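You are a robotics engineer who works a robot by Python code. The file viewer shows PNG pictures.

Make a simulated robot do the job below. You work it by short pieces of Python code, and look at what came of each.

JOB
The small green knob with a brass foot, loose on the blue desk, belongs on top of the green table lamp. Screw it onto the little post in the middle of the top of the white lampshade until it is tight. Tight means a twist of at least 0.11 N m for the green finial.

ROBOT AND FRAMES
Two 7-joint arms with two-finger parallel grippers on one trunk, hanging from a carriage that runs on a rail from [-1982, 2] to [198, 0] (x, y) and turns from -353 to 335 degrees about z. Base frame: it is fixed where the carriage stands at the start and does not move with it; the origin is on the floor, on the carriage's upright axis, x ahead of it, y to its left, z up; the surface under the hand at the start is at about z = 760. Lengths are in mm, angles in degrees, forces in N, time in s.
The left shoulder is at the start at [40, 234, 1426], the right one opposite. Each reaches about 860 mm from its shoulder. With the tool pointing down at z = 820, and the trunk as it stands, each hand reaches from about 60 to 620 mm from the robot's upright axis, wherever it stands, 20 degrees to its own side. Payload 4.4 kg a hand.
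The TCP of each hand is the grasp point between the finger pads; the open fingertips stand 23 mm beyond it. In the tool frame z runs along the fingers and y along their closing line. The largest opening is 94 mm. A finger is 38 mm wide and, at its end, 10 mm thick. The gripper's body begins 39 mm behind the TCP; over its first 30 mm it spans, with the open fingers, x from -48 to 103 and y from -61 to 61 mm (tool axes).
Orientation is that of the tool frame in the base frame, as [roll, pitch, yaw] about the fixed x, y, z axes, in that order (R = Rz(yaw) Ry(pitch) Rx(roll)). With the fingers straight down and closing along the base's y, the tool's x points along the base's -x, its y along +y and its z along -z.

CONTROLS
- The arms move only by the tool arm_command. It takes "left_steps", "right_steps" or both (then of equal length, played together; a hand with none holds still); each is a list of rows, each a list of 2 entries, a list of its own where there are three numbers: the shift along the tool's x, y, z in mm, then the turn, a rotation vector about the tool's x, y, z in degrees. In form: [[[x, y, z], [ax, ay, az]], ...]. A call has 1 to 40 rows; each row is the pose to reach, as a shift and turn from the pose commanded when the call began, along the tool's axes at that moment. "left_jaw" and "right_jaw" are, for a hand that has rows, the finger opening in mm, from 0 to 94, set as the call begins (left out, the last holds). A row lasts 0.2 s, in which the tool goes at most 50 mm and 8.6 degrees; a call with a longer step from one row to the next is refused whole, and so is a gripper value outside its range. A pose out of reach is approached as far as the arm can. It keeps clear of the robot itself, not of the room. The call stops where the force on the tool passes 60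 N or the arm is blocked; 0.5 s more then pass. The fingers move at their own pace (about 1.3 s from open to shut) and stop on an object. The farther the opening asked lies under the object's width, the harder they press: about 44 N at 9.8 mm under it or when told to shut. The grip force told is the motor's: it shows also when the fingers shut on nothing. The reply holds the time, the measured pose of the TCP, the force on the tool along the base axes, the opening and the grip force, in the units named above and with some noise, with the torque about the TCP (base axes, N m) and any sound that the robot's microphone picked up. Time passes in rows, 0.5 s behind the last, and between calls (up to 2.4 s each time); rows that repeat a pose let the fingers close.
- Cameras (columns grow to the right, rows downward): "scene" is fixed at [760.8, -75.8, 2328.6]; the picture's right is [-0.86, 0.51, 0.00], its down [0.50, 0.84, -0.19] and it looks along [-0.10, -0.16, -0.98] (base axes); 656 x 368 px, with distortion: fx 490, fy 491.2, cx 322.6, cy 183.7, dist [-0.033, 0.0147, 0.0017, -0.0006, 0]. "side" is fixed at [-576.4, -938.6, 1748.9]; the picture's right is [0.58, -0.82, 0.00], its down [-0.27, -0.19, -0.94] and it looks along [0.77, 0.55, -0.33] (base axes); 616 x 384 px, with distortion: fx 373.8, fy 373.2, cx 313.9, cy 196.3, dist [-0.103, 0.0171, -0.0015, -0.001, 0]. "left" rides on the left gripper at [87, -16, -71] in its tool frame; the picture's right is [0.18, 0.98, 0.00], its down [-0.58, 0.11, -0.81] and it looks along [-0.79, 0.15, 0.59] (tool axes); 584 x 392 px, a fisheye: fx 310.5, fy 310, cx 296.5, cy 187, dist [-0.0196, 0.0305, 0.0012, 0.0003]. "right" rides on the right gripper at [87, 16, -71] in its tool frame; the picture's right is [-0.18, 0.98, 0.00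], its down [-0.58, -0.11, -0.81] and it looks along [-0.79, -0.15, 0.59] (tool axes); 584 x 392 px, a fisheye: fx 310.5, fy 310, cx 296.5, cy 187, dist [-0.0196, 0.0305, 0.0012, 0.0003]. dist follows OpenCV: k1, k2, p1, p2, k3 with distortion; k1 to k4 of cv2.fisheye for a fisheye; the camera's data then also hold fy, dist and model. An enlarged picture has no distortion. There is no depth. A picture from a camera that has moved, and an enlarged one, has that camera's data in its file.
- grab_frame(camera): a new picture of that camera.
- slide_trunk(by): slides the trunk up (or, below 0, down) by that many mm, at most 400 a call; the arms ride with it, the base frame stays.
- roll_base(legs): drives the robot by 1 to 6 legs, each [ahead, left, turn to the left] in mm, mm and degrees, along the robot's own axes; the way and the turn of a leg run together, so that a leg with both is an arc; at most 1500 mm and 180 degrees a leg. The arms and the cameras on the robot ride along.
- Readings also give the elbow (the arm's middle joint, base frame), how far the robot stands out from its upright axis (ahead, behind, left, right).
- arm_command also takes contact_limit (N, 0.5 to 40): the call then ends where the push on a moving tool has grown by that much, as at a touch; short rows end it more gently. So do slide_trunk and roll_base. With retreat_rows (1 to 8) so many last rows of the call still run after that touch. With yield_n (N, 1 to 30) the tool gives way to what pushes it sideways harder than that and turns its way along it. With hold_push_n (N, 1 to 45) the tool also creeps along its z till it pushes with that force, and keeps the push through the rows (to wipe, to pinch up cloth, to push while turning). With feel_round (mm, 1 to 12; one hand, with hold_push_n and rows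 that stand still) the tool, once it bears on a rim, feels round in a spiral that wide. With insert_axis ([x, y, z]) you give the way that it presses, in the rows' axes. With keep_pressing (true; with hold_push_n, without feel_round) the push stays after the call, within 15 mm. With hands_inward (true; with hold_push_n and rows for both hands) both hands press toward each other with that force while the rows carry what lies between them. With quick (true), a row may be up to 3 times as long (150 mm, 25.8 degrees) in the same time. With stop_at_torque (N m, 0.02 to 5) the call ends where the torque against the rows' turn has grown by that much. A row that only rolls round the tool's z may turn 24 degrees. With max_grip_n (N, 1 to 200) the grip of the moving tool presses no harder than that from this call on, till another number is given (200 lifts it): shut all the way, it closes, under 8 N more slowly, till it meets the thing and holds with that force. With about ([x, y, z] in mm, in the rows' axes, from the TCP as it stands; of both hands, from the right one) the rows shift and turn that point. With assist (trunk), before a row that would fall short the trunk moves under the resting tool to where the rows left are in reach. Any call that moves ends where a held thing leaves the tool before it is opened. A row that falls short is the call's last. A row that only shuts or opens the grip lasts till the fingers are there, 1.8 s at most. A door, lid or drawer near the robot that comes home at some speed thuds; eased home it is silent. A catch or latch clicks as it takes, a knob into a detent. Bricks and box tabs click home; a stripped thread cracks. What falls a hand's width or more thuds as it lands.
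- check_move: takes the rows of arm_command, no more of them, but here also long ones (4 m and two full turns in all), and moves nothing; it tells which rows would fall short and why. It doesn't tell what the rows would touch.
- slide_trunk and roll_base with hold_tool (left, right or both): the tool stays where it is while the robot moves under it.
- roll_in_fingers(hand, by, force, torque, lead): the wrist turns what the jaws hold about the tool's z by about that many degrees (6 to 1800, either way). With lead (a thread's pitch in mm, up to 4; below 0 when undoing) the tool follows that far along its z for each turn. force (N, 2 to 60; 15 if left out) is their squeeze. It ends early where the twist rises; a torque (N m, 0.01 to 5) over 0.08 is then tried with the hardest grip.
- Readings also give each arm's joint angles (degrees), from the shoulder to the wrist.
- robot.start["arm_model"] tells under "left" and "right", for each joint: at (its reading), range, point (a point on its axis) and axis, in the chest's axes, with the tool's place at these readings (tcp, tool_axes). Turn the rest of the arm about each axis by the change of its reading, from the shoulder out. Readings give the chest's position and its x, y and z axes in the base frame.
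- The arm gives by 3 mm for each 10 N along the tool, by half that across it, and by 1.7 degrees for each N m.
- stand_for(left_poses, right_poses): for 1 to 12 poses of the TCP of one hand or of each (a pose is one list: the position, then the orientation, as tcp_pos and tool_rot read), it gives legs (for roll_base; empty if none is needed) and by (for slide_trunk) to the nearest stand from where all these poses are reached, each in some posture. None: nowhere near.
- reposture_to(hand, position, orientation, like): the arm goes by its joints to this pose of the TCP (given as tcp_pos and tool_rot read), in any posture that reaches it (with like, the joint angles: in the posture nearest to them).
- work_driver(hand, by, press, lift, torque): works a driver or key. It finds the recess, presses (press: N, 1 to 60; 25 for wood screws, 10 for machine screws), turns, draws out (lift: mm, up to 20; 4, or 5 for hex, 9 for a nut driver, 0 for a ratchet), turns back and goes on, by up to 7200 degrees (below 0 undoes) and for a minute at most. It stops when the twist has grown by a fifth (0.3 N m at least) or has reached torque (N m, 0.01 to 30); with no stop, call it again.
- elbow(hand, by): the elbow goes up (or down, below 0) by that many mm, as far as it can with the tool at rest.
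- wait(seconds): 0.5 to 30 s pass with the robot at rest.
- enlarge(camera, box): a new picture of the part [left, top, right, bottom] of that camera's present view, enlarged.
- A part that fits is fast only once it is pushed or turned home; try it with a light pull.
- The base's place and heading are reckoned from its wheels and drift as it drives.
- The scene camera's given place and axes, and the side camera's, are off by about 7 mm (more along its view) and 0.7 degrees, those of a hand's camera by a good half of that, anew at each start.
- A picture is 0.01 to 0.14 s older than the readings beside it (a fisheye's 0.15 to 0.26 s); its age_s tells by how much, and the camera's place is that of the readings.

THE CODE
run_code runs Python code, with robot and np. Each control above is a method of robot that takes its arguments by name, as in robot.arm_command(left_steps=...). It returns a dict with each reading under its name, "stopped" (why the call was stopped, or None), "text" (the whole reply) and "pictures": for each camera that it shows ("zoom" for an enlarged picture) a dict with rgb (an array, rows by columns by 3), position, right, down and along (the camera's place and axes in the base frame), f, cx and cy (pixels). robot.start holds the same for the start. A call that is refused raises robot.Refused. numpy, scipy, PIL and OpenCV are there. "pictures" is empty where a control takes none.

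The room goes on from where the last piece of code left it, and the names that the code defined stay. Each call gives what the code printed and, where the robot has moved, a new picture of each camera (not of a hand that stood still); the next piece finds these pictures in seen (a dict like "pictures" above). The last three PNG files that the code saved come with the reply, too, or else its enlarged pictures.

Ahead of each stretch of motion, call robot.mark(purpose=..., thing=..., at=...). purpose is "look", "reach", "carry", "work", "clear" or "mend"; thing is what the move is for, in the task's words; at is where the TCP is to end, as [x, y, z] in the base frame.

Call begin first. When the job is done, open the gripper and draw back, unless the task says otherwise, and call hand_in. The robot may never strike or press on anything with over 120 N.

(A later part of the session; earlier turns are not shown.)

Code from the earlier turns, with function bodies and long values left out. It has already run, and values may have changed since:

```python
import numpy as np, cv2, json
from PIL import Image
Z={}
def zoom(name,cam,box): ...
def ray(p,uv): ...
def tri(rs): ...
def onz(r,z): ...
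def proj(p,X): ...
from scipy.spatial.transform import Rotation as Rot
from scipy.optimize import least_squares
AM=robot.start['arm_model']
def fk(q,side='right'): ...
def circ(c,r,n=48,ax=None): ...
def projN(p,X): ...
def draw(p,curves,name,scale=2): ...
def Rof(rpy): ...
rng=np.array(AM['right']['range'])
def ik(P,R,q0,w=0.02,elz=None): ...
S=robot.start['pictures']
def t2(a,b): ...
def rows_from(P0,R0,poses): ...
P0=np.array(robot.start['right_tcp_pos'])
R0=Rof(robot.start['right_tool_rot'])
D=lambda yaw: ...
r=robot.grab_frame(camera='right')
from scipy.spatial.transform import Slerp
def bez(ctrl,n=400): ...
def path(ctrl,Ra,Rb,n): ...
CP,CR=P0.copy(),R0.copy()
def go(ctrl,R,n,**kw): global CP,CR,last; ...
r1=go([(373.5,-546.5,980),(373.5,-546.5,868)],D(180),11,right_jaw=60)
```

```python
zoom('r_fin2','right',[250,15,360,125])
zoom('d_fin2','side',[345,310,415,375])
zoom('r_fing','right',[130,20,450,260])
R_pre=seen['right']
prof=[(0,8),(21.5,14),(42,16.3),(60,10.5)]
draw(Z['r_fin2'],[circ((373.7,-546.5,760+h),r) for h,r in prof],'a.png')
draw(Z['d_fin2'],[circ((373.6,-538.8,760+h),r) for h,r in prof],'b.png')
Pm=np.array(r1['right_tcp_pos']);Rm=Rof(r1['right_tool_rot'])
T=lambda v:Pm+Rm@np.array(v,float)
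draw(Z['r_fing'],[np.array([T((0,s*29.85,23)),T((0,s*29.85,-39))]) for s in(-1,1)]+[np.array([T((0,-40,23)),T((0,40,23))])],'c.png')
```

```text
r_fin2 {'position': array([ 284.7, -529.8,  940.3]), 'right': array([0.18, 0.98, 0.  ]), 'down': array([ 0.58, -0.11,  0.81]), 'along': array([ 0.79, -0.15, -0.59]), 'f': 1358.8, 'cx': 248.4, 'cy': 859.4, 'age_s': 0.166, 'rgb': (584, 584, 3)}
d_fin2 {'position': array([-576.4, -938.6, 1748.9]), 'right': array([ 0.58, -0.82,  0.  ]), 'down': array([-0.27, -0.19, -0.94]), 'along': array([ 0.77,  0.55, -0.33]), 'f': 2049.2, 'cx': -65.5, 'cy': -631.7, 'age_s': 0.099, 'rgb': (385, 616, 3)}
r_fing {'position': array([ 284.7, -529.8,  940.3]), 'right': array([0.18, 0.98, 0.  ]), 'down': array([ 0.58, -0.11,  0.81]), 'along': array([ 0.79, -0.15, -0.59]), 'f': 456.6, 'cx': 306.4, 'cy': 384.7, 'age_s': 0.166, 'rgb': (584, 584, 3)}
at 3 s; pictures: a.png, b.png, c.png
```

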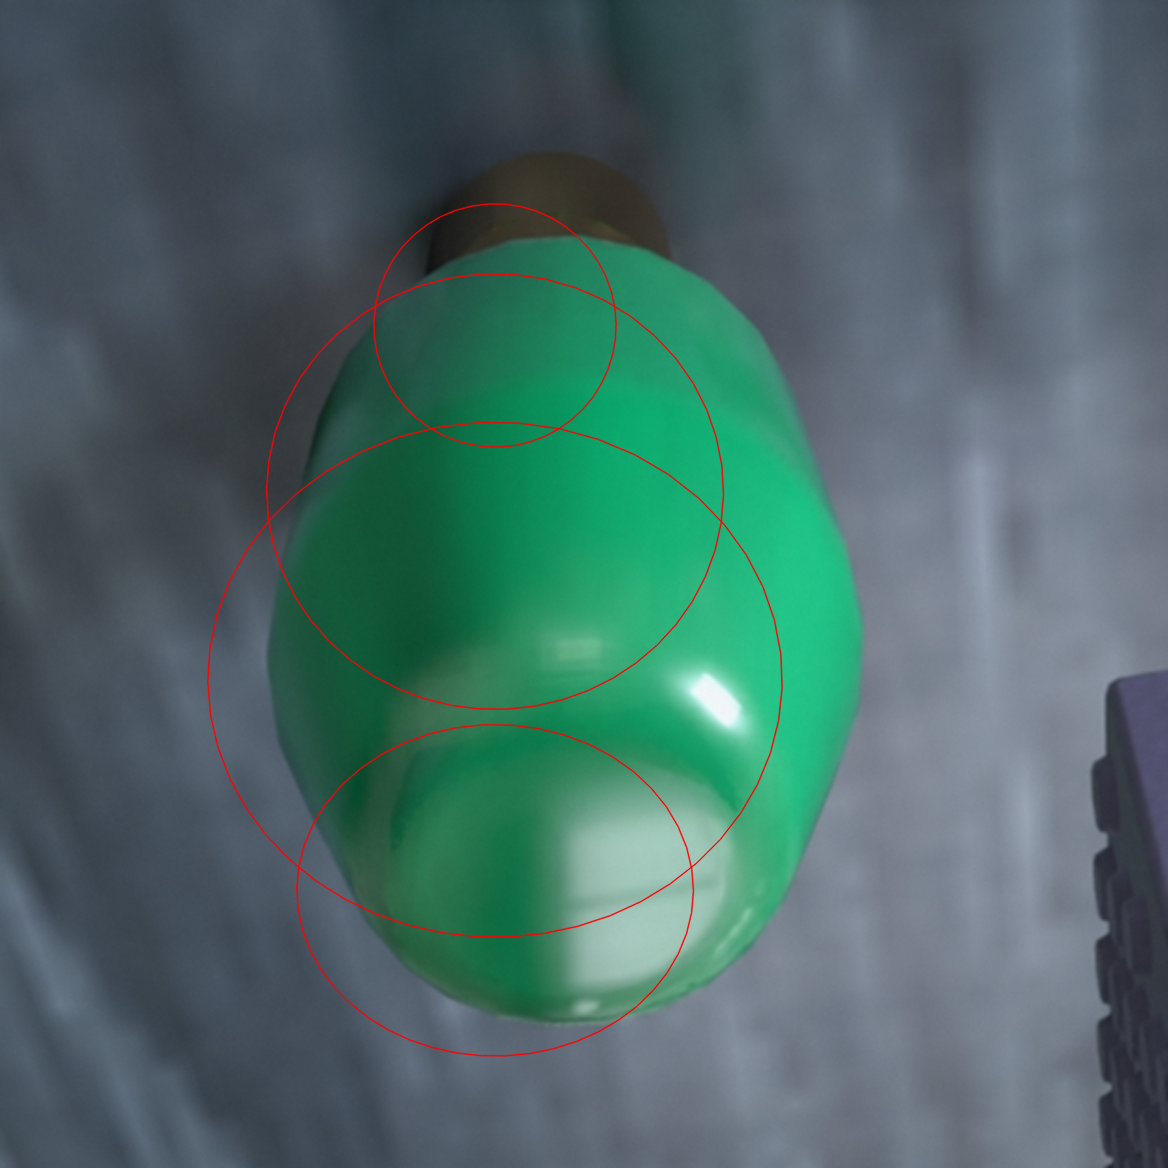

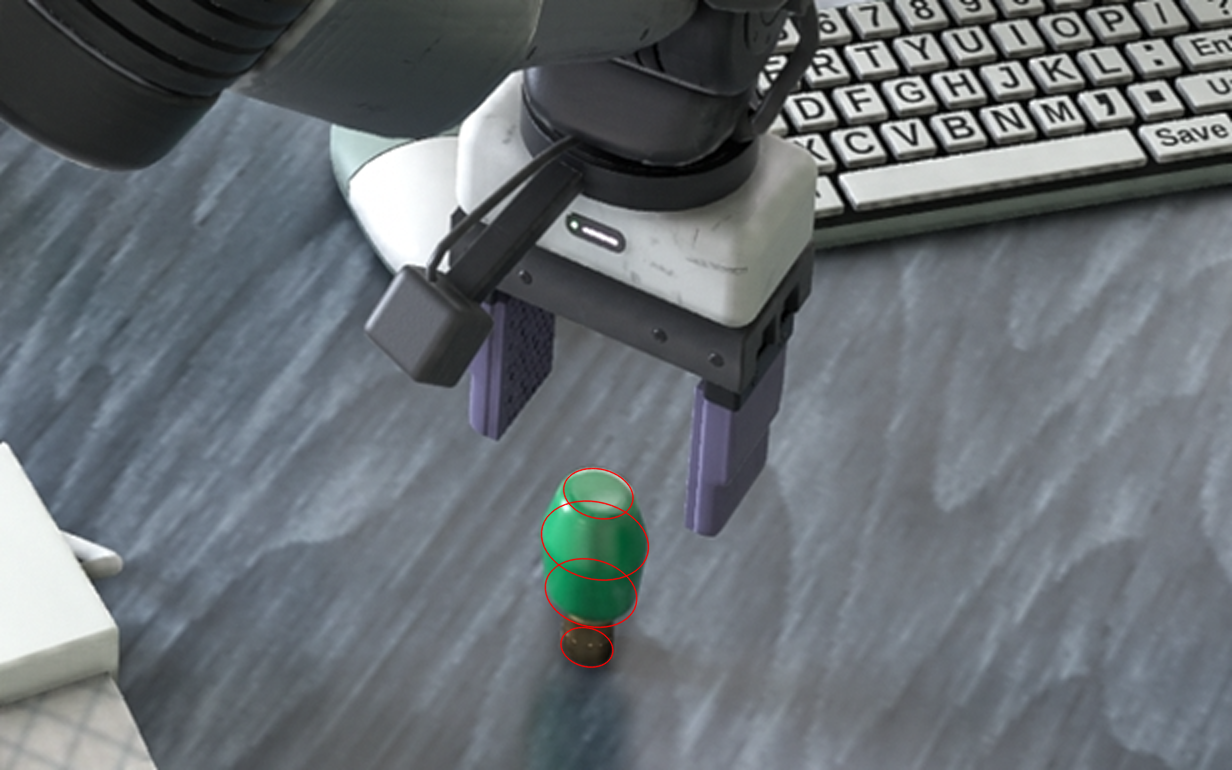

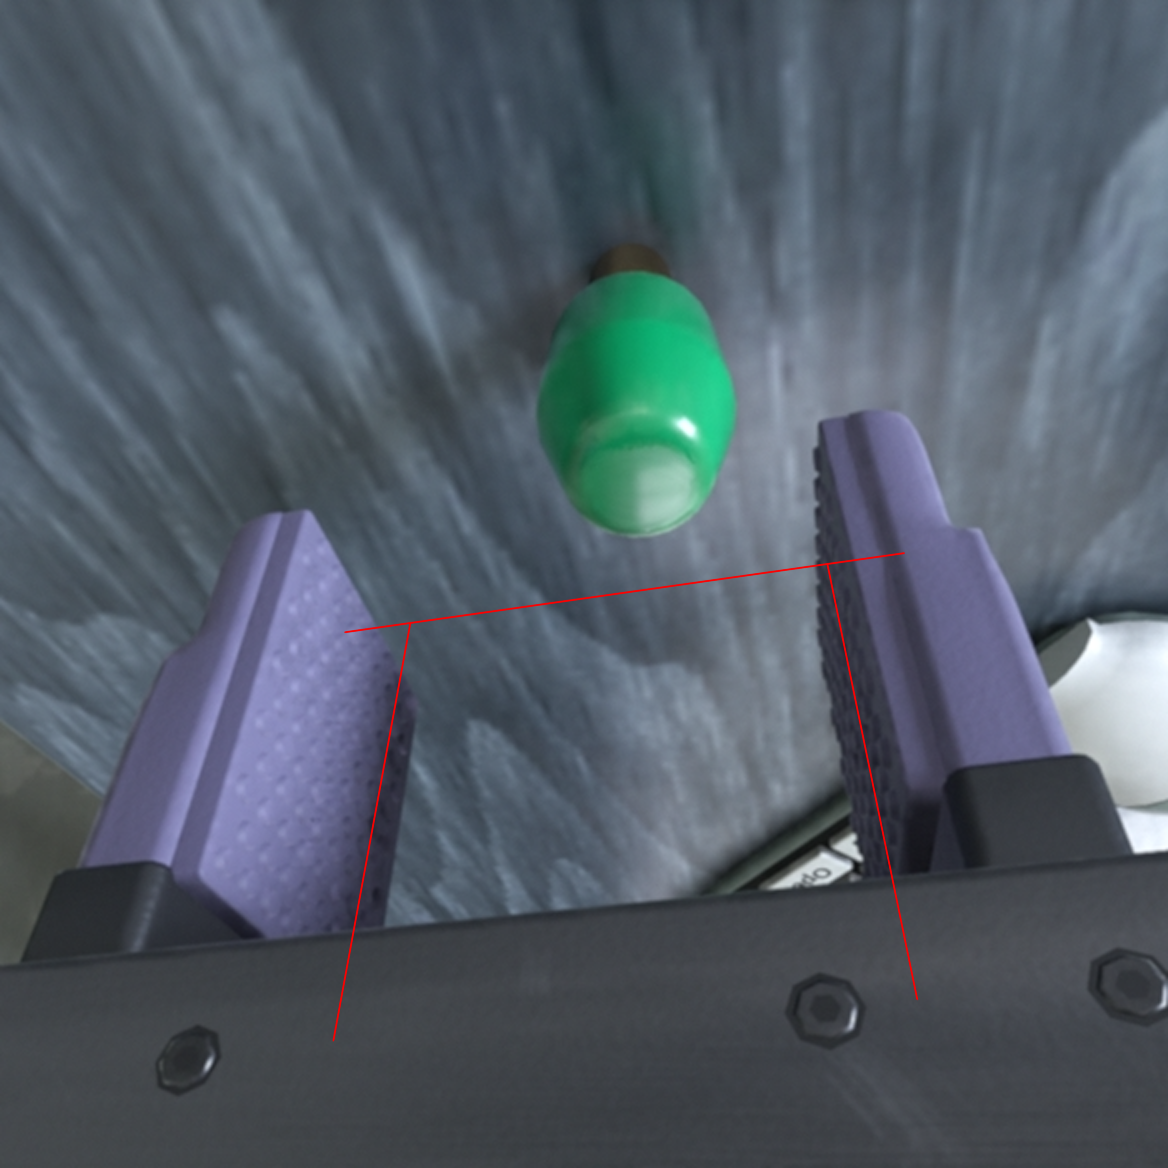

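```python
zoom('fL','right',[160,90,250,200])
zoom('fR','right',[335,60,425,170])
zoom('dF','side',[362,325,402,368])
g=29.85
rect=lambda s:np.array([T((19,s*g,23)),T((-19,s*g,23)),T((-19,s*g,-23)),T((19,s*g,-23))])
draw(Z['fL'],[rect(-1)],'a.png');draw(Z['fR'],[rect(1)],'b.png');draw(Z['dF'],[rect(1),rect(-1)],'c.png',3)
```

```text
fL {'position': array([ 284.7, -529.8,  940.3]), 'right': array([0.18, 0.98, 0.  ]), 'down': array([ 0.58, -0.11,  0.81]), 'along': array([ 0.79, -0.15, -0.59]), 'f': 1483.7, 'cx': 767.1, 'cy': 516.8, 'age_s': 0.166, 'rgb': (584, 584, 3)}
fR {'position': array([ 284.7, -529.8,  940.3]), 'right': array([0.18, 0.98, 0.  ]), 'down': array([ 0.58, -0.11,  0.81]), 'along': array([ 0.79, -0.15, -0.59]), 'f': 1425.4, 'cx': -131.7, 'cy': 662.8, 'age_s': 0.166, 'rgb': (584, 584, 3)}
dF {'position': array([-576.4, -938.6, 1748.9]), 'right': array([ 0.58, -0.82,  0.  ]), 'down': array([-0.27, -0.19, -0.94]), 'along': array([ 0.77,  0.55, -0.33]), 'f': 3099.8, 'cx': -271.8, 'cy': -1086.0, 'age_s': 0.099, 'rgb': (385, 616, 3)}
at 3 s; pictures: a.png, b.png, c.png
```

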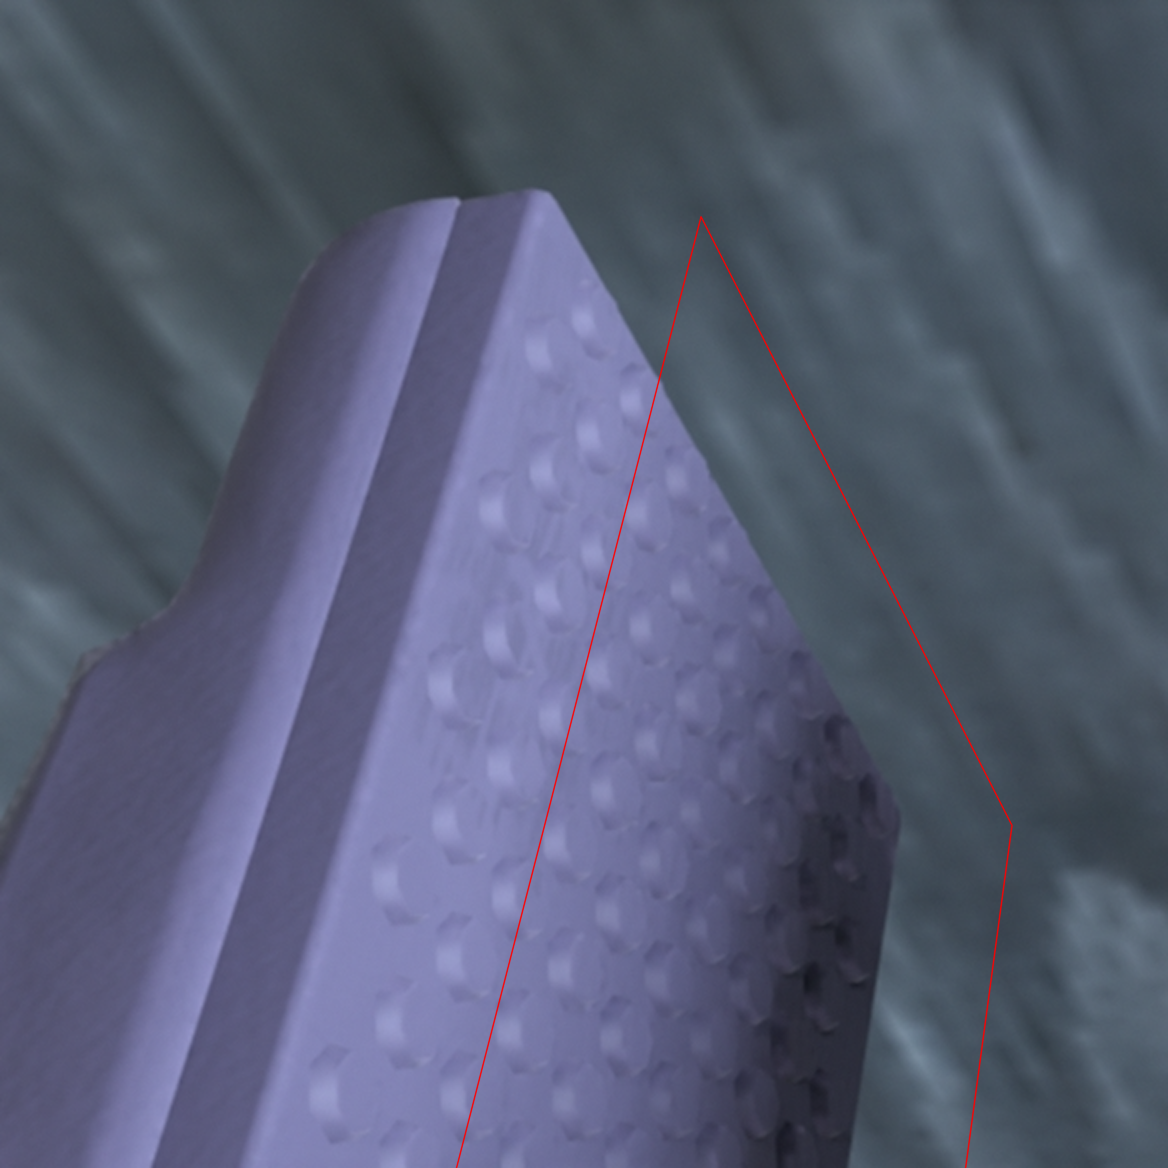

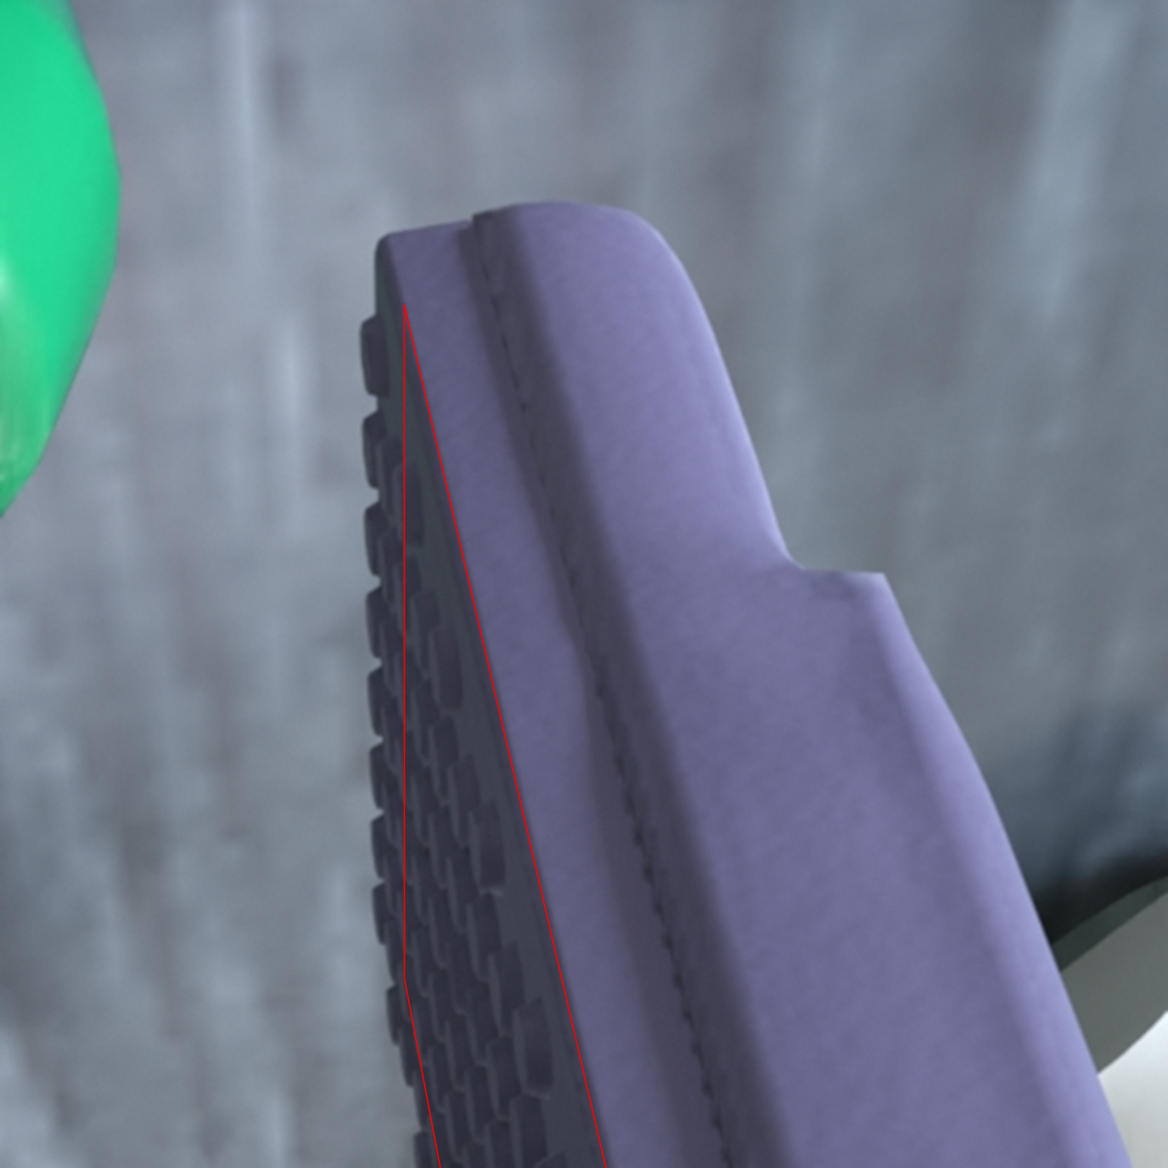

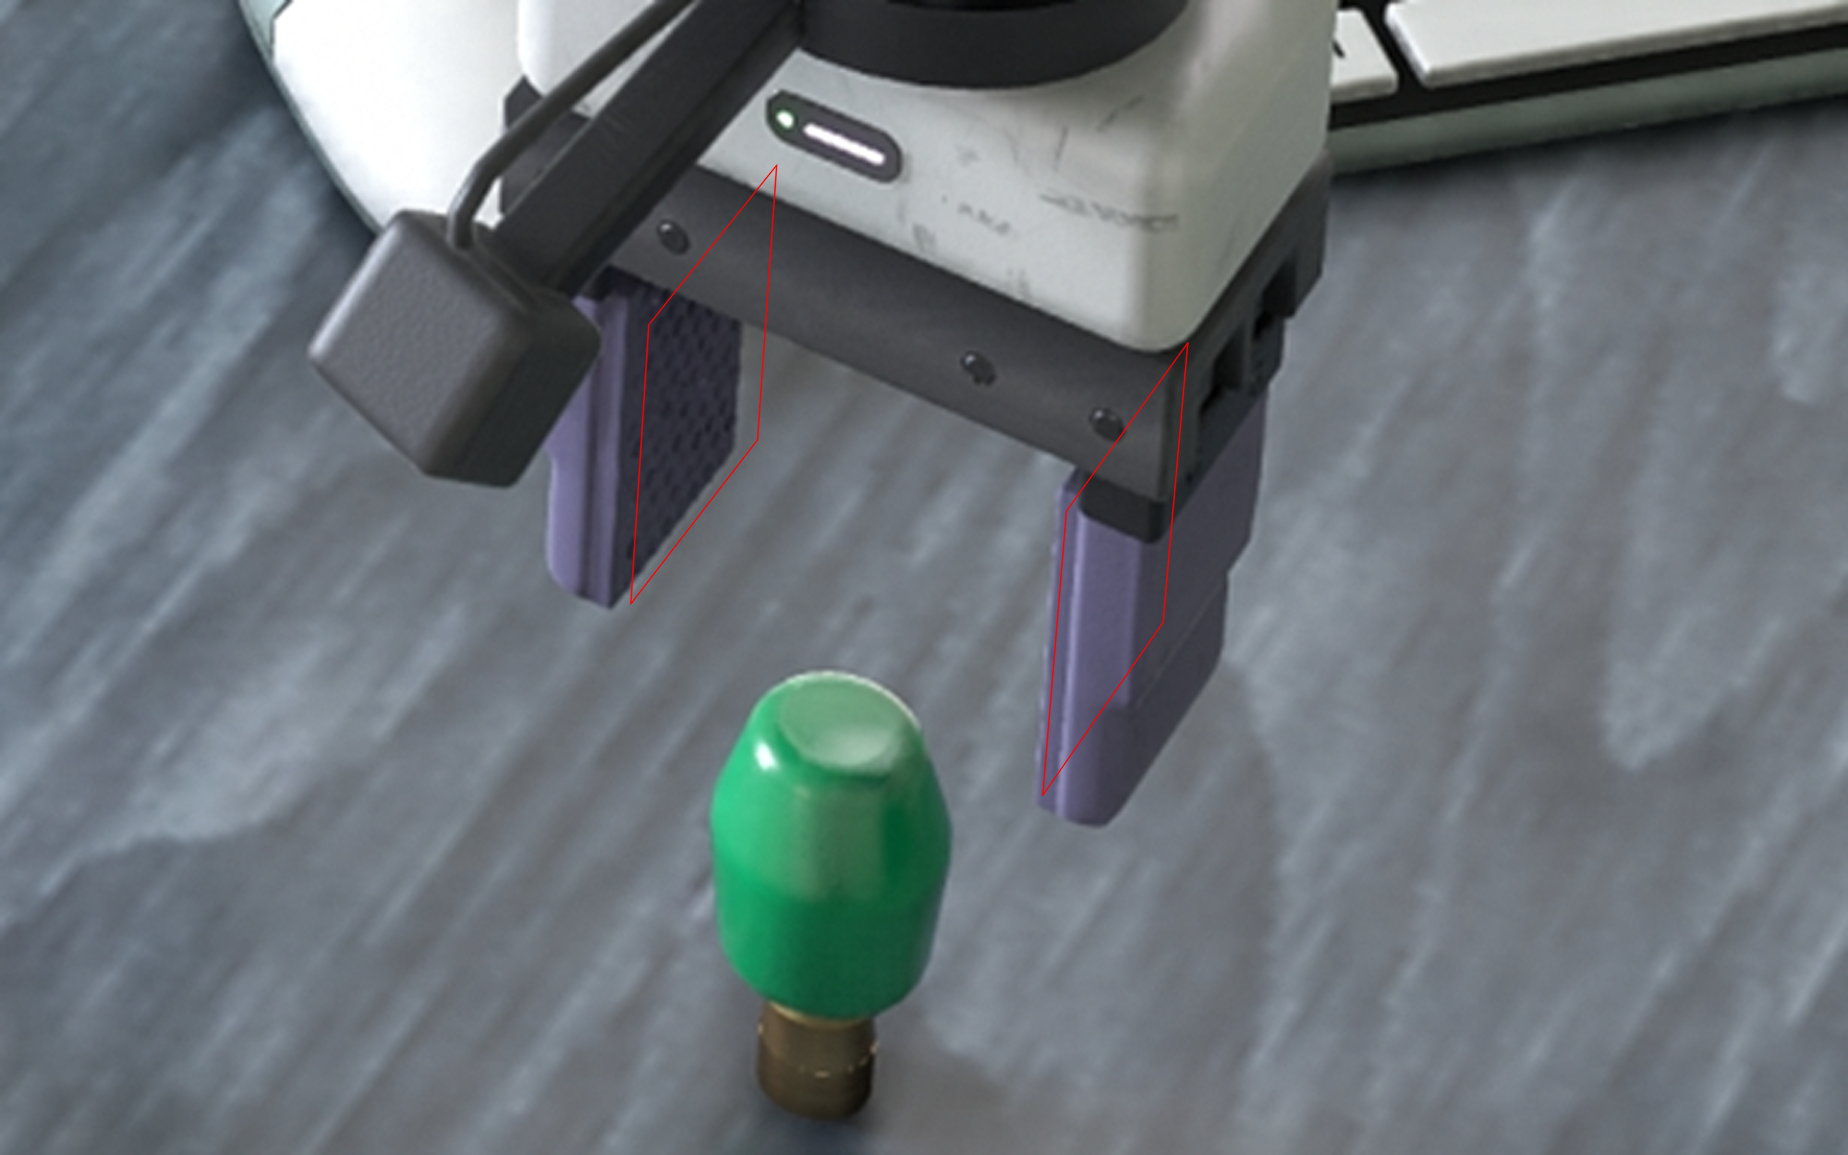

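```python
def axes(p): return np.stack([p['right'],p['down'],p['along']],1)
print(Rm.T@axes(Z['fL']), R0.T@axes(S['right']))
RC=Rot.from_matrix([Rm.T@axes(Z['fL']),R0.T@axes(S['right'])]).mean().as_matrix();PC=np.array([87,16.3,-71.])
print(Rot.from_matrix(RC.T@Rm.T@axes(Z['fL'])).as_rotvec(degrees=True))
def green_contour(p,n=50,thr=14):
    im=cv2.GaussianBlur(p['rgb'].astype(np.float32),(0,0),1.0)
    m=((im[...,1]-im[...,0]>thr)&(im[...,1]-im[...,2]>5)).astype(np.uint8)
    cs,_=cv2.findContours(m,cv2.RETR_EXTERNAL,cv2.CHAIN_APPROX_NONE)
    h,w=m.shape
    cs=[c for c in cs if c[:,0,0].min()>0 and c[:,0,1].min()>0]
    c=max(cs,key=cv2.contourArea);hull=cv2.convexHull(c)
    m2=np.zeros_like(m);cv2.fillConvexPoly(m2,hull,1)
    c=cv2.findContours(m2,cv2.RETR_EXTERNAL,cv2.CHAIN_APPROX_NONE)[0][0][:,0].astype(float)
    return c[np.linspace(0,len(c)-1,n,endpoint=False).astype(int)]
from scipy.spatial import ConvexHull
def pin(p,C,A,X):
    v=(np.atleast_2d(X)-C)@A
    return np.stack([p['cx']+p['f']*v[:,0]/v[:,2],p['cy']+p['f']*v[:,1]/v[:,2]],1)
def hull_d(uv,pts):
    e=ConvexHull(uv).equations
    return (pts@e[:,:2].T+e[:,2]).max(1)
un=lambda pts,s:(np.array(pts,float)+0.5)/s-0.5
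G={k:green_contour(Z[k]) for k in('r_fin','r_fin2','dF')}
foot={'r_fin':un([(716,503),(735,491),(765,495),(800,519),(822,550),(828,575)],2),
      'r_fin2':un([(428,255),(440,218),(475,178),(515,157),(555,151),(600,163),(645,198),(668,245)],2),
      'dF':un([(758,1075),(770,1098),(795,1113),(825,1119),(855,1112),(871,1090)],3)}
def res(x,show=False):
    dc,dr,ds,dsr=x[0:3],x[3:6],x[6:9],x[9:12]
    F=x[12:15];rf,h1,r1_,h2,r2,h3,r3=x[15:22];hw,bump,tip=x[22:25];d0=x[25:28];dr0=x[28:31]
    pc=PC+dc;rc=Rot.from_rotvec(dr,degrees=True).as_matrix()@RC
    R0_=Rot.from_rotvec(dr0,degrees=True).as_matrix()@R0
    cams={'r_fin':(P0+d0+R0_@pc,R0_@rc),'r_fin2':(Pm+Rm@pc,Rm@rc),'dF':(S['side']['position']+ds,Rot.from_rotvec(dsr,degrees=True).as_matrix()@axes(S['side']))}
    body=np.vstack([circ(F+[0,0,h],r,72) for h,r in((h1,r1_),(h2,r2),(h3,r3))])
    e={}
    for k,(C,A) in cams.items():
        sg={'r_fin':1.5,'r_fin2':2.5,'dF':1.2}[k]
        e[k]=hull_d(pin(Z[k],C,A,body),G[k])/sg/1.5
        e[k+'f']=hull_d(pin(Z[k],C,A,circ(F,rf,72)),foot[k])/sg
    gg=g+bump
    e['fL']=(pin(Z['fL'],pc,rc,[(hw,-gg,tip),(-hw,-gg,tip)])-un([(543,183),(903,808)],2)).ravel()/2.5
    e['fR']=(pin(Z['fR'],pc,rc,[(hw,gg,tip)])-un([(378,233)],2)).ravel()/2.5
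    def ld(k,a,b,pt):
        u=pin(Z[k],pc,rc,[a,b]);d=u[1]-u[0];d/=np.linalg.norm(d);w=un([pt],2)[0]-u[0];return (d[0]*w[1]-d[1]*w[0])/2.5
    e['ln']=np.array([ld('fL',(hw,-gg,tip),(hw,-gg,0),(252,1160)),ld('fL',(-hw,-gg,tip),(-hw,-gg,0),(850,1160)),ld('fR',(hw,gg,tip),(hw,gg,0),(610,1160))])
    e['dfing']=(pin(Z['dF'],*cams['dF'],[T((hw,gg,tip)),T((-hw,gg,tip)),T((hw,-gg,tip))])-un([(612,608),(735,447),(1037,803)],3)).ravel()/1.0
    e['prior']=np.r_[dc/2.5,dr/0.3,ds/5,dsr/0.5,(hw-19)/0.7,(bump-.7)/.5,(tip-23)/.5,d0/1.0,dr0/0.1,(F[2]-760)/3]
    if show:
        for k,v in e.items(): print(k,np.sqrt(np.mean(v**2)).round(2))
    return np.concatenate(list(e.values()))
x0=np.r_[np.zeros(12),373,-543,760,8,21.5,14,42,16.3,60,10.5,19,.7,23,np.zeros(6)]
s=least_squares(res,x0,loss='soft_l1',diff_step=None);res(s.x,True)
sd=np.sqrt(np.diag(np.linalg.inv(s.jac.T@s.jac)))
for n,a,b in(('cam',0,6),('side',6,12),('F',12,15),('prof',15,22),('fing',22,25),('d0',25,31)): print(n,s.x[a:b],sd[a:b])
cal=s.x.copy();print(Pm,CP)
```

```text
[[-0.19 -0.58 -0.79]
 [ 0.98 -0.11 -0.15]
 [-0.   -0.81  0.59]] [[-0.19 -0.58 -0.79]
 [ 0.98 -0.11 -0.15]
 [ 0.   -0.81  0.59]]
[-0.01  0.03  0.03]
r_fin 0.28
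r_finf 0.34
r_fin2 0.31
r_fin2f 0.26
dF 0.28
dFf 0.6
fL 0.52
fR 0.67
ln 0.69
dfing 0.45
prior 0.75
cam [-4.77  2.34  0.89 -0.55 -0.14  0.26] [0.69 0.39 0.82 0.13 0.19 0.21]
side [-0.39 -1.83  4.53  0.24  0.18 -0.26] [4.51 4.84 5.76 0.25 0.22 0.27]
F [ 375.8  -539.15  759.5 ] [0.59 0.19 0.98]
prof [ 7.93 23.52 14.1  43.56 16.32 58.78 11.69] [0.18 0.53 0.18 0.67 0.12 0.6  0.27]
fing [18.75  1.15 22.99] [0.22 0.22 0.49]
d0 [-0.59 -0.5  -0.48 -0.01  0.   -0.02] [0.9  0.93 0.86 0.09 0.1  0.1 ]
[ 372.2 -546.4  867.3] [ 373.5 -546.5  868. ]
at 3 s; pictures: none, as the robot has not moved
```

```python
pc=PC+cal[0:3];rc=Rot.from_rotvec(cal[3:6],degrees=True).as_matrix()@RC
off=CP-Pm
robot.mark(purpose='reach',thing='green finial',at=[375.8,-539.2,803])
tg=np.array([375.8,-539.2,803])+off
r2=go([tg+[0,0,50],tg+[0,0,30],tg],D(180),6)
zoom('r_fin3','right',[205,90,345,230])
zoom('dF3','side',[360,335,400,378])
def toolcam(p,r):
    q=dict(p);P=np.array(r['right_tcp_pos']);R=Rof(r['right_tool_rot']);A=R@rc
    q.update(position=P+R@pc,right=A[:,0],down=A[:,1],along=A[:,2]);return q
prof=[(0,7.93),(23.5,14.1),(43.6,16.32),(58.8,11.7)]
draw(toolcam(Z['r_fin3'],r2),[circ(cal[12:15]+[0,0,h],r) for h,r in prof],'r_fin3.png')
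```

```text
t: 4.2
left_tcp_pos: [376.6, 47.4, 1695.3]
left_tool_rot: [180.0, 0.0, -179.9]
left_ft_force: [-0.2, 0.3, -0.7]
left_ft_torque: [-0.03, -0.01, -0.01]
left_finger_gap: 94.0
left_finger_force: 0.0
left_joint angles: [137.4, 17.6, -82.8, 79.7, -45.3, 115.2, -104.2]
left_elbow: [286.3, 320.7, 1698.0]
right_tcp_pos: [376.1, -539.9, 804.1]
right_tool_rot: [-180.0, 0.0, -179.9]
right_ft_force: [-0.3, -1.2, -0.6]
right_ft_torque: [0.02, 0.03, 0.0]
right_finger_gap: 59.7
right_finger_force: 0.0
right_joint angles: [12.4, 46.4, -35.9, 56.3, 58.6, -55.0, -4.6]
right_elbow: [125.2, -492.1, 1165.7]
right joints allow a turn about the tool's z of: [250.0, -170.0]
trunk travel left (down, up): [-563.0, 207.0]
robot x, y, heading: [-0.3, 3.2, -0.1]
stands out: [425.0, 94.0, 391.0, 594.0]
chest position: [-0.5, 0.6, 1426.7]
chest axes: [[1.0, 0.0, 0.0], [0.0, 1.0, 0.0], [0.0, 0.0, 1.0]]
r_fin3 {'position': array([ 290.7, -524.1,  875.7]), 'right': array([0.18, 0.98, 0.  ]), 'down': array([ 0.58, -0.11,  0.81]), 'along': array([ 0.79, -0.15, -0.59]), 'f': 1220.5, 'cx': 384.5, 'cy': 408.2, 'age_s': 0.191, 'rgb': (584, 584, 3)}
dF3 {'position': array([-576.4, -938.6, 1748.9]), 'right': array([ 0.58, -0.82,  0.  ]), 'down': array([-0.27, -0.19, -0.94]), 'along': array([ 0.77,  0.55, -0.33]), 'f': 3075.8, 'cx': -251.7, 'cy': -1164.0, 'age_s': 0.124, 'rgb': (385, 616, 3)}
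at 4 s; pictures: scene, right, side, dF3.png, r_fin3.png
```

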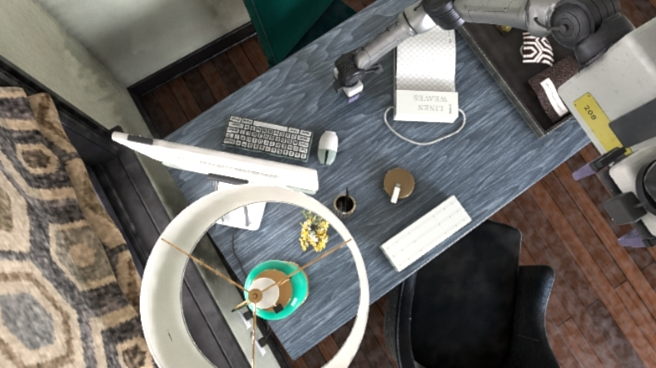

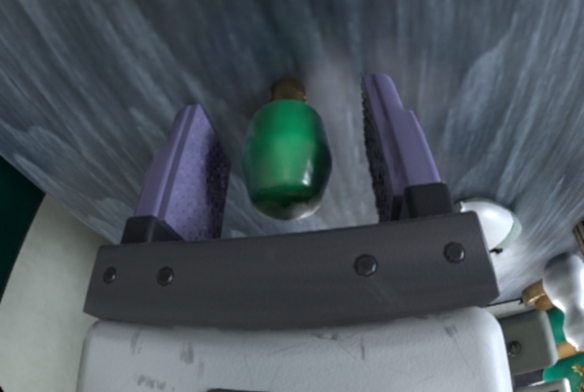

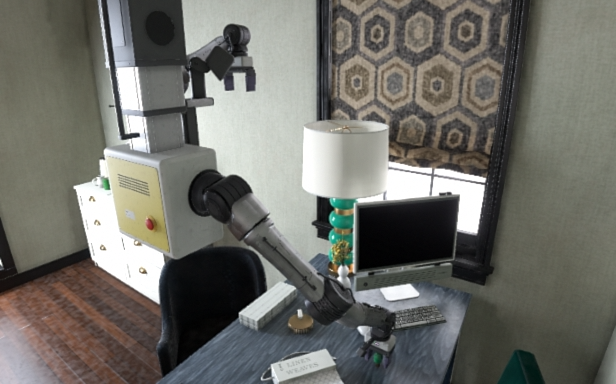

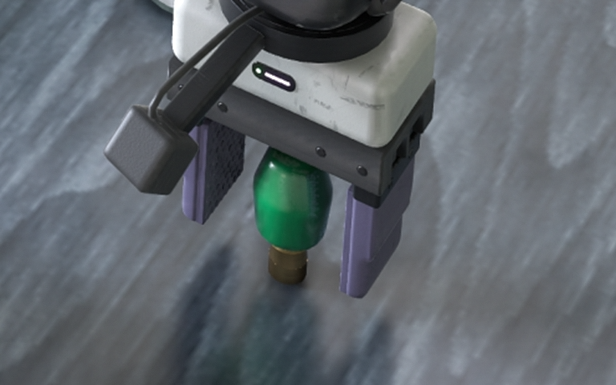

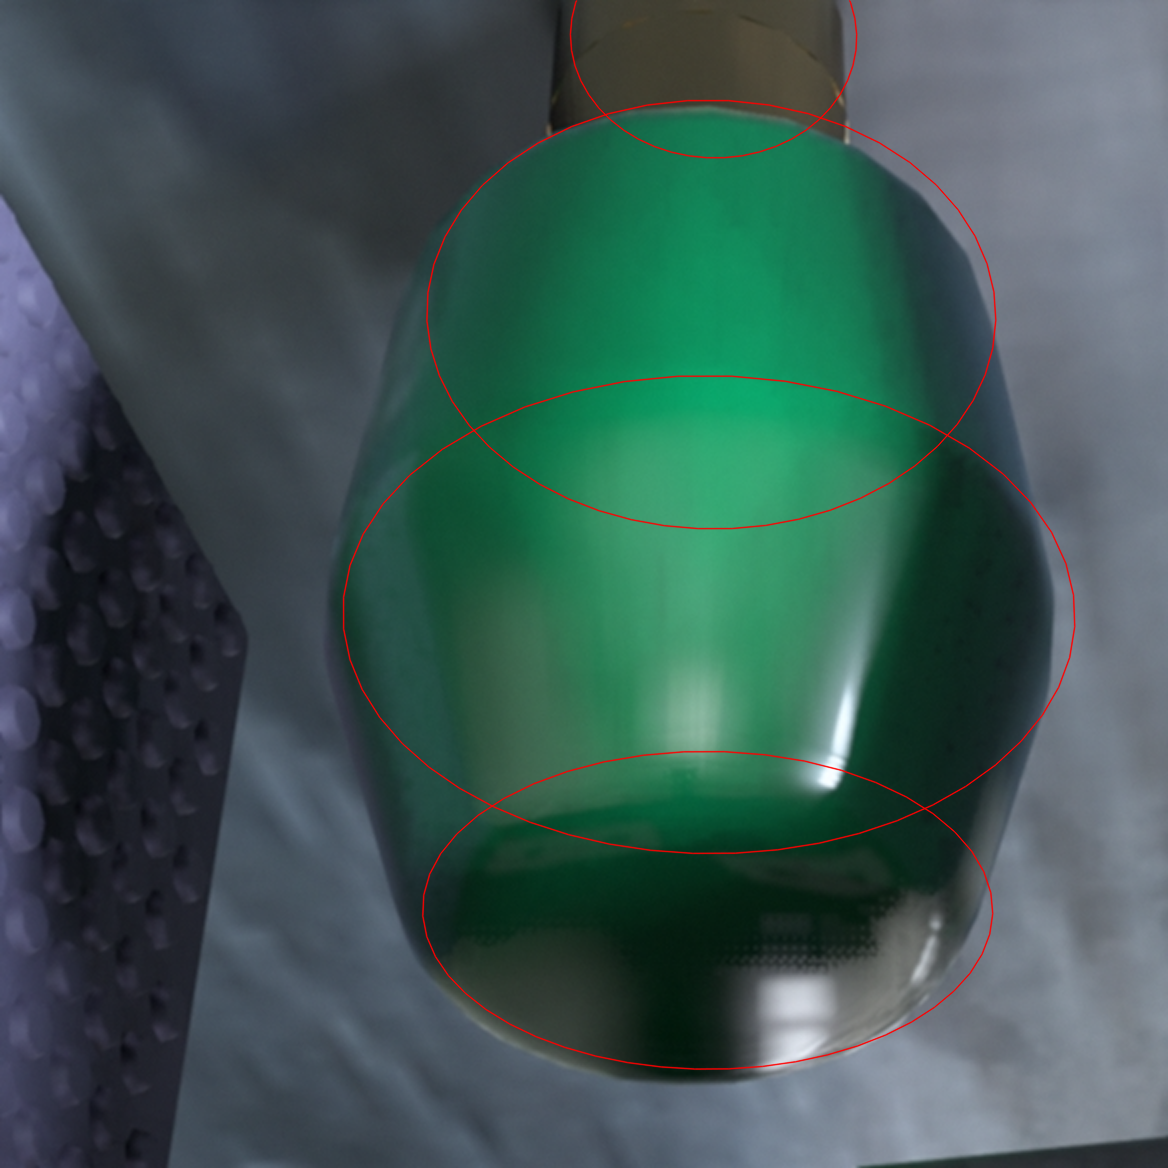

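```python
def short(r):
    print('t',r['t'],'stopped',r['stopped'])
    for l in r['text'].split('\n'):
        if not l.startswith('left') and not l.startswith('t:'): print(' ',l)
def zoom(name,cam,box):
    p=robot.enlarge(camera=cam,box=box)['pictures']['zoom'];Z[name]=p
    Image.fromarray(p['rgb']).save(name+'.png');return p
HB=[203,58,373,228]
zoom('ref_open','right',HB)
r3=robot.arm_command(right_steps=[[[0,0,0],[0,0,0]]],right_jaw=0)
short(r3)
zoom('ref_shut','right',HB)
zoom('dF4','side',[360,335,400,378]);
```

```text
t 5.4 stopped None
  right_tcp_pos: [376.4, -539.7, 803.9]
  right_tool_rot: [-180.0, 0.0, -179.9]
  right_ft_force: [0.5, 0.5, -0.2]
  right_mean force: [-0.12, 0.03, 0.06]
  right_ft_torque: [0.03, 0.01, -0.02]
  right_finger_gap: 30.4
  right_finger_force: 44.4
  right_joint angles: [12.4, 46.4, -35.9, 56.2, 58.5, -54.9, -4.6]
  right_elbow: [125.2, -492.1, 1165.7]
  right joints allow a turn about the tool's z of: [250.0, -170.0]
  trunk travel left (down, up): [-563.0, 207.0]
  robot x, y, heading: [-0.3, 3.2, -0.1]
  stands out: [426.0, 94.0, 391.0, 594.0]
  chest position: [-0.5, 0.6, 1426.7]
  chest axes: [[1.0, 0.0, 0.0], [0.0, 1.0, 0.0], [0.0, 0.0, 1.0]]
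at 5 s; pictures: scene, right, side, ref_open.png, ref_shut.png, dF4.png
```

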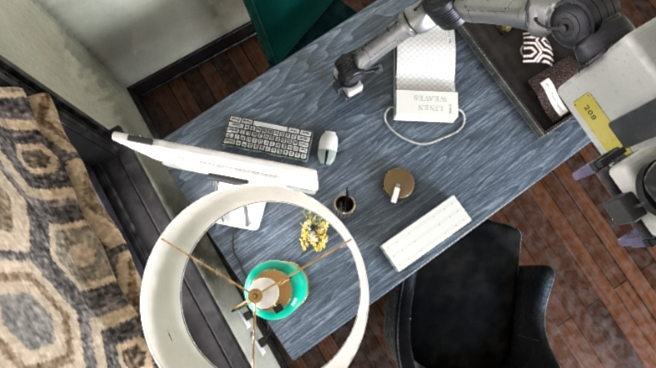

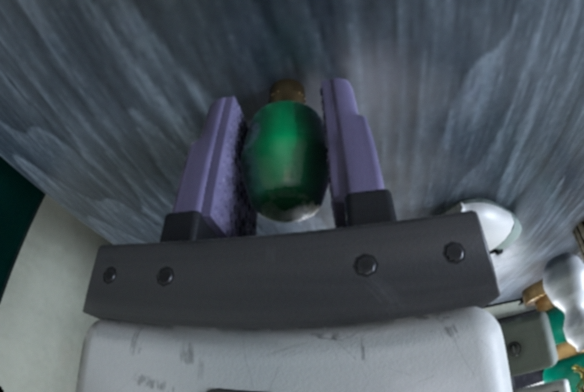

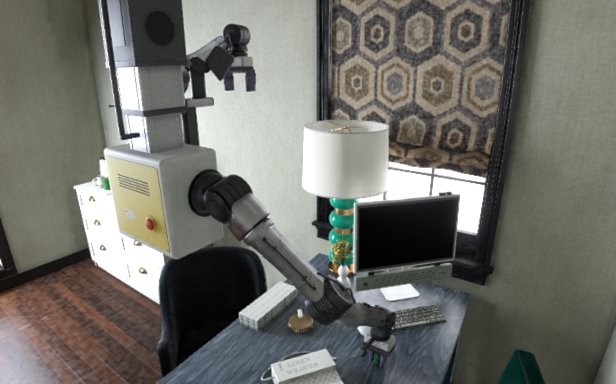

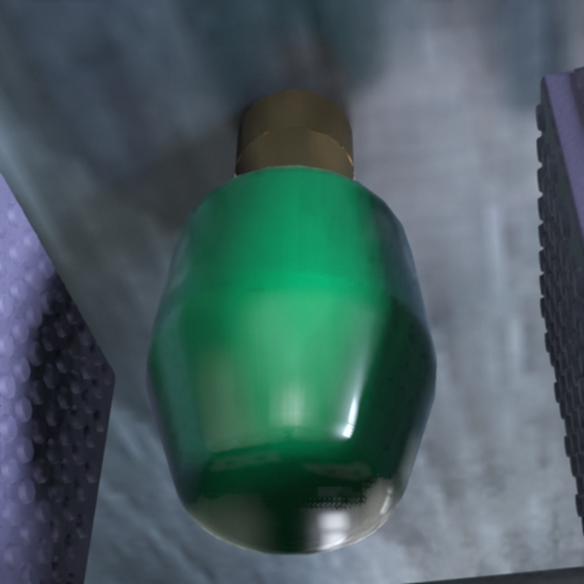

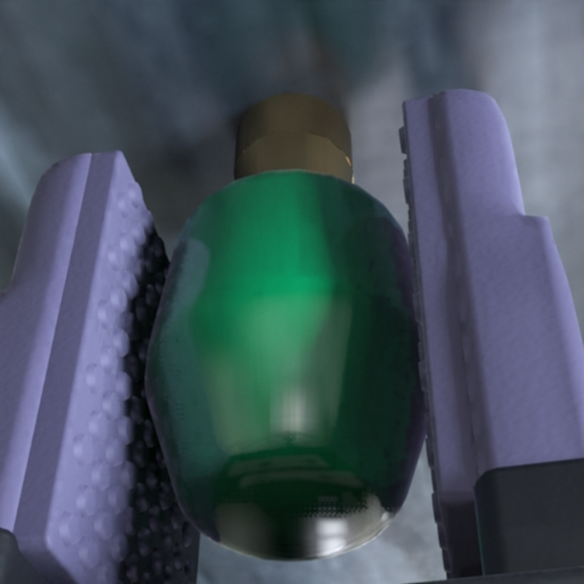

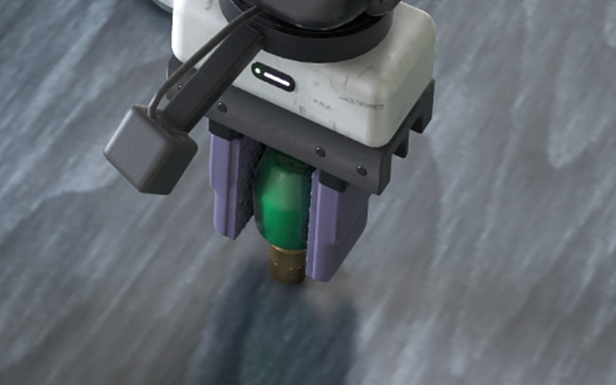

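```python
robot.mark(purpose='carry',thing='green finial',at=[868,-100,1590])
r4=robot.slide_trunk(by=200);short(r4)
assert r4['stopped'] is None and r4['right_finger_gap']>28
CP=np.array(r4['right_tcp_pos'])
ctrl=[(390,-535,1250),(470,-480,1520),(528,-428,1596)]
ps=path([CP]+ctrl,CR,D(160),22)
ck=robot.check_move(right_steps=rows_from(CP,CR,ps));print(ck['text'])
def go(ctrl,R,n,**kw):
    global CP,CR,last
    ps=path([CP]+[np.array(c,float) for c in ctrl],CR,R,n)
    last=robot.arm_command(right_steps=rows_from(CP,CR,ps),**kw)
    CP,CR=ps[-1]
    short(last);return last
if ck['text'].startswith('every row'):
    r5=go(ctrl,D(160),22)
```

```text
t 8.4 stopped None
  right_tcp_pos: [378.7, -539.6, 1002.9]
  right_tool_rot: [-179.9, 0.0, -179.9]
  right_ft_force: [0.2, -0.5, -0.3]
  right_ft_torque: [0.0, 0.03, 0.0]
  right_finger_gap: 30.4
  right_finger_force: 43.5
  right_joint angles: [12.7, 46.4, -36.4, 56.1, 58.8, -54.7, -4.5]
  right_elbow: [125.7, -492.7, 1364.5]
  trunk travel left (down, up): [-763.0, 7.0]
  robot x, y, heading: [-0.3, 3.2, -0.1]
  stands out: [426.0, 94.0, 391.0, 594.0]
  chest position: [0.9, 0.8, 1626.2]
  chest axes: [[1.0, 0.0, 0.0], [0.0, 1.0, 0.0], [0.0, 0.0, 1.0]]
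every row is in reach
t 13.3 stopped None
  right_tcp_pos: [525.4, -430.2, 1596.0]
  right_tool_rot: [179.8, 0.1, 160.1]
  right_ft_force: [0.9, 0.8, -0.6]
  right_ft_torque: [0.03, 0.0, 0.01]
  right_finger_gap: 30.4
  right_finger_force: 44.0
  right_joint angles: [88.1, 61.0, -65.9, 90.1, 89.2, -112.3, 48.7]
  right_elbow: [246.9, -548.5, 1633.1]
  right joints allow a turn about the tool's z of: [120.0, -220.0]
  trunk travel left (down, up): [-763.0, 7.0]
  robot x, y, heading: [-0.3, 3.2, -0.1]
  stands out: [579.0, 94.0, 392.0, 623.0]
  chest position: [-0.4, 0.3, 1628.7]
  chest axes: [[1.0, 0.0, 0.0], [0.0, 1.0, -0.0001], [0.0, 0.0001, 1.0]]
at 13 s; pictures: scene, right, left, side
```

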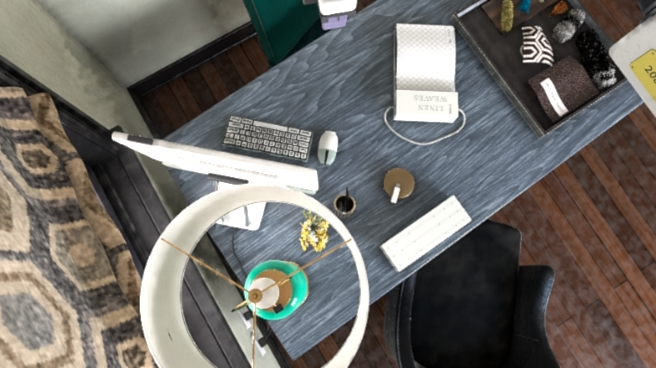

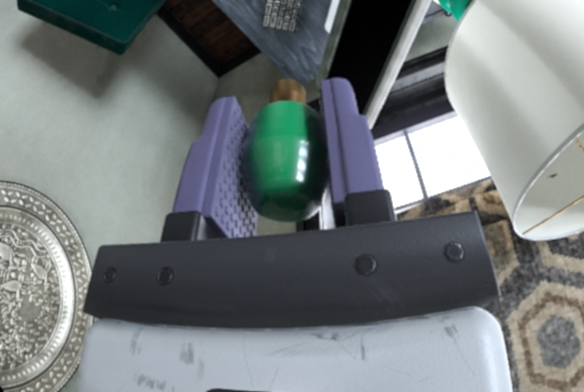

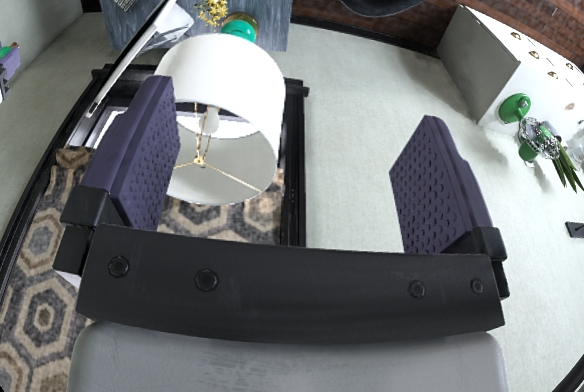

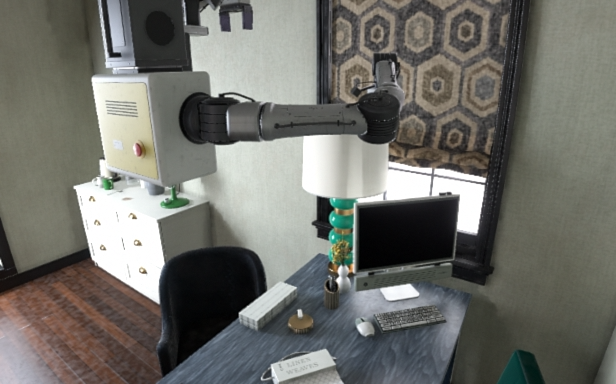

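```python
zoom('l_post2','left',[175,135,225,185])
zoom('l_shade','left',[150,90,290,215])
zoom('held','right',HB)
print({k:v for k,v in Z['l_post2'].items() if k!='rgb'})
def sidecam(p):
    q=dict(p);A=Rot.from_rotvec(cal[9:12],degrees=True).as_matrix()@axes(S['side'])
    q.update(position=S['side']['position']+cal[6:9],right=A[:,0],down=A[:,1],along=A[:,2]);return q
print(tri([ray(Z['s_post'],(314,186)),ray(sidecam(Z['d_post']),(317.5,148))]))
```

```text
{'position': array([ 290.4,   30.5, 1966.6]), 'right': array([-0.18,  0.98,  0.  ]), 'down': array([0.58, 0.11, 0.81]), 'along': array([ 0.79,  0.15, -0.59]), 'f': 2178.6, 'cx': 1002.3, 'cy': 494.3, 'age_s': 0.234}
(array([ 870.3 , -103.4 , 1498.08]), [5.1, 5.1])
at 13 s; pictures: l_post2.png, l_shade.png, held.png
```

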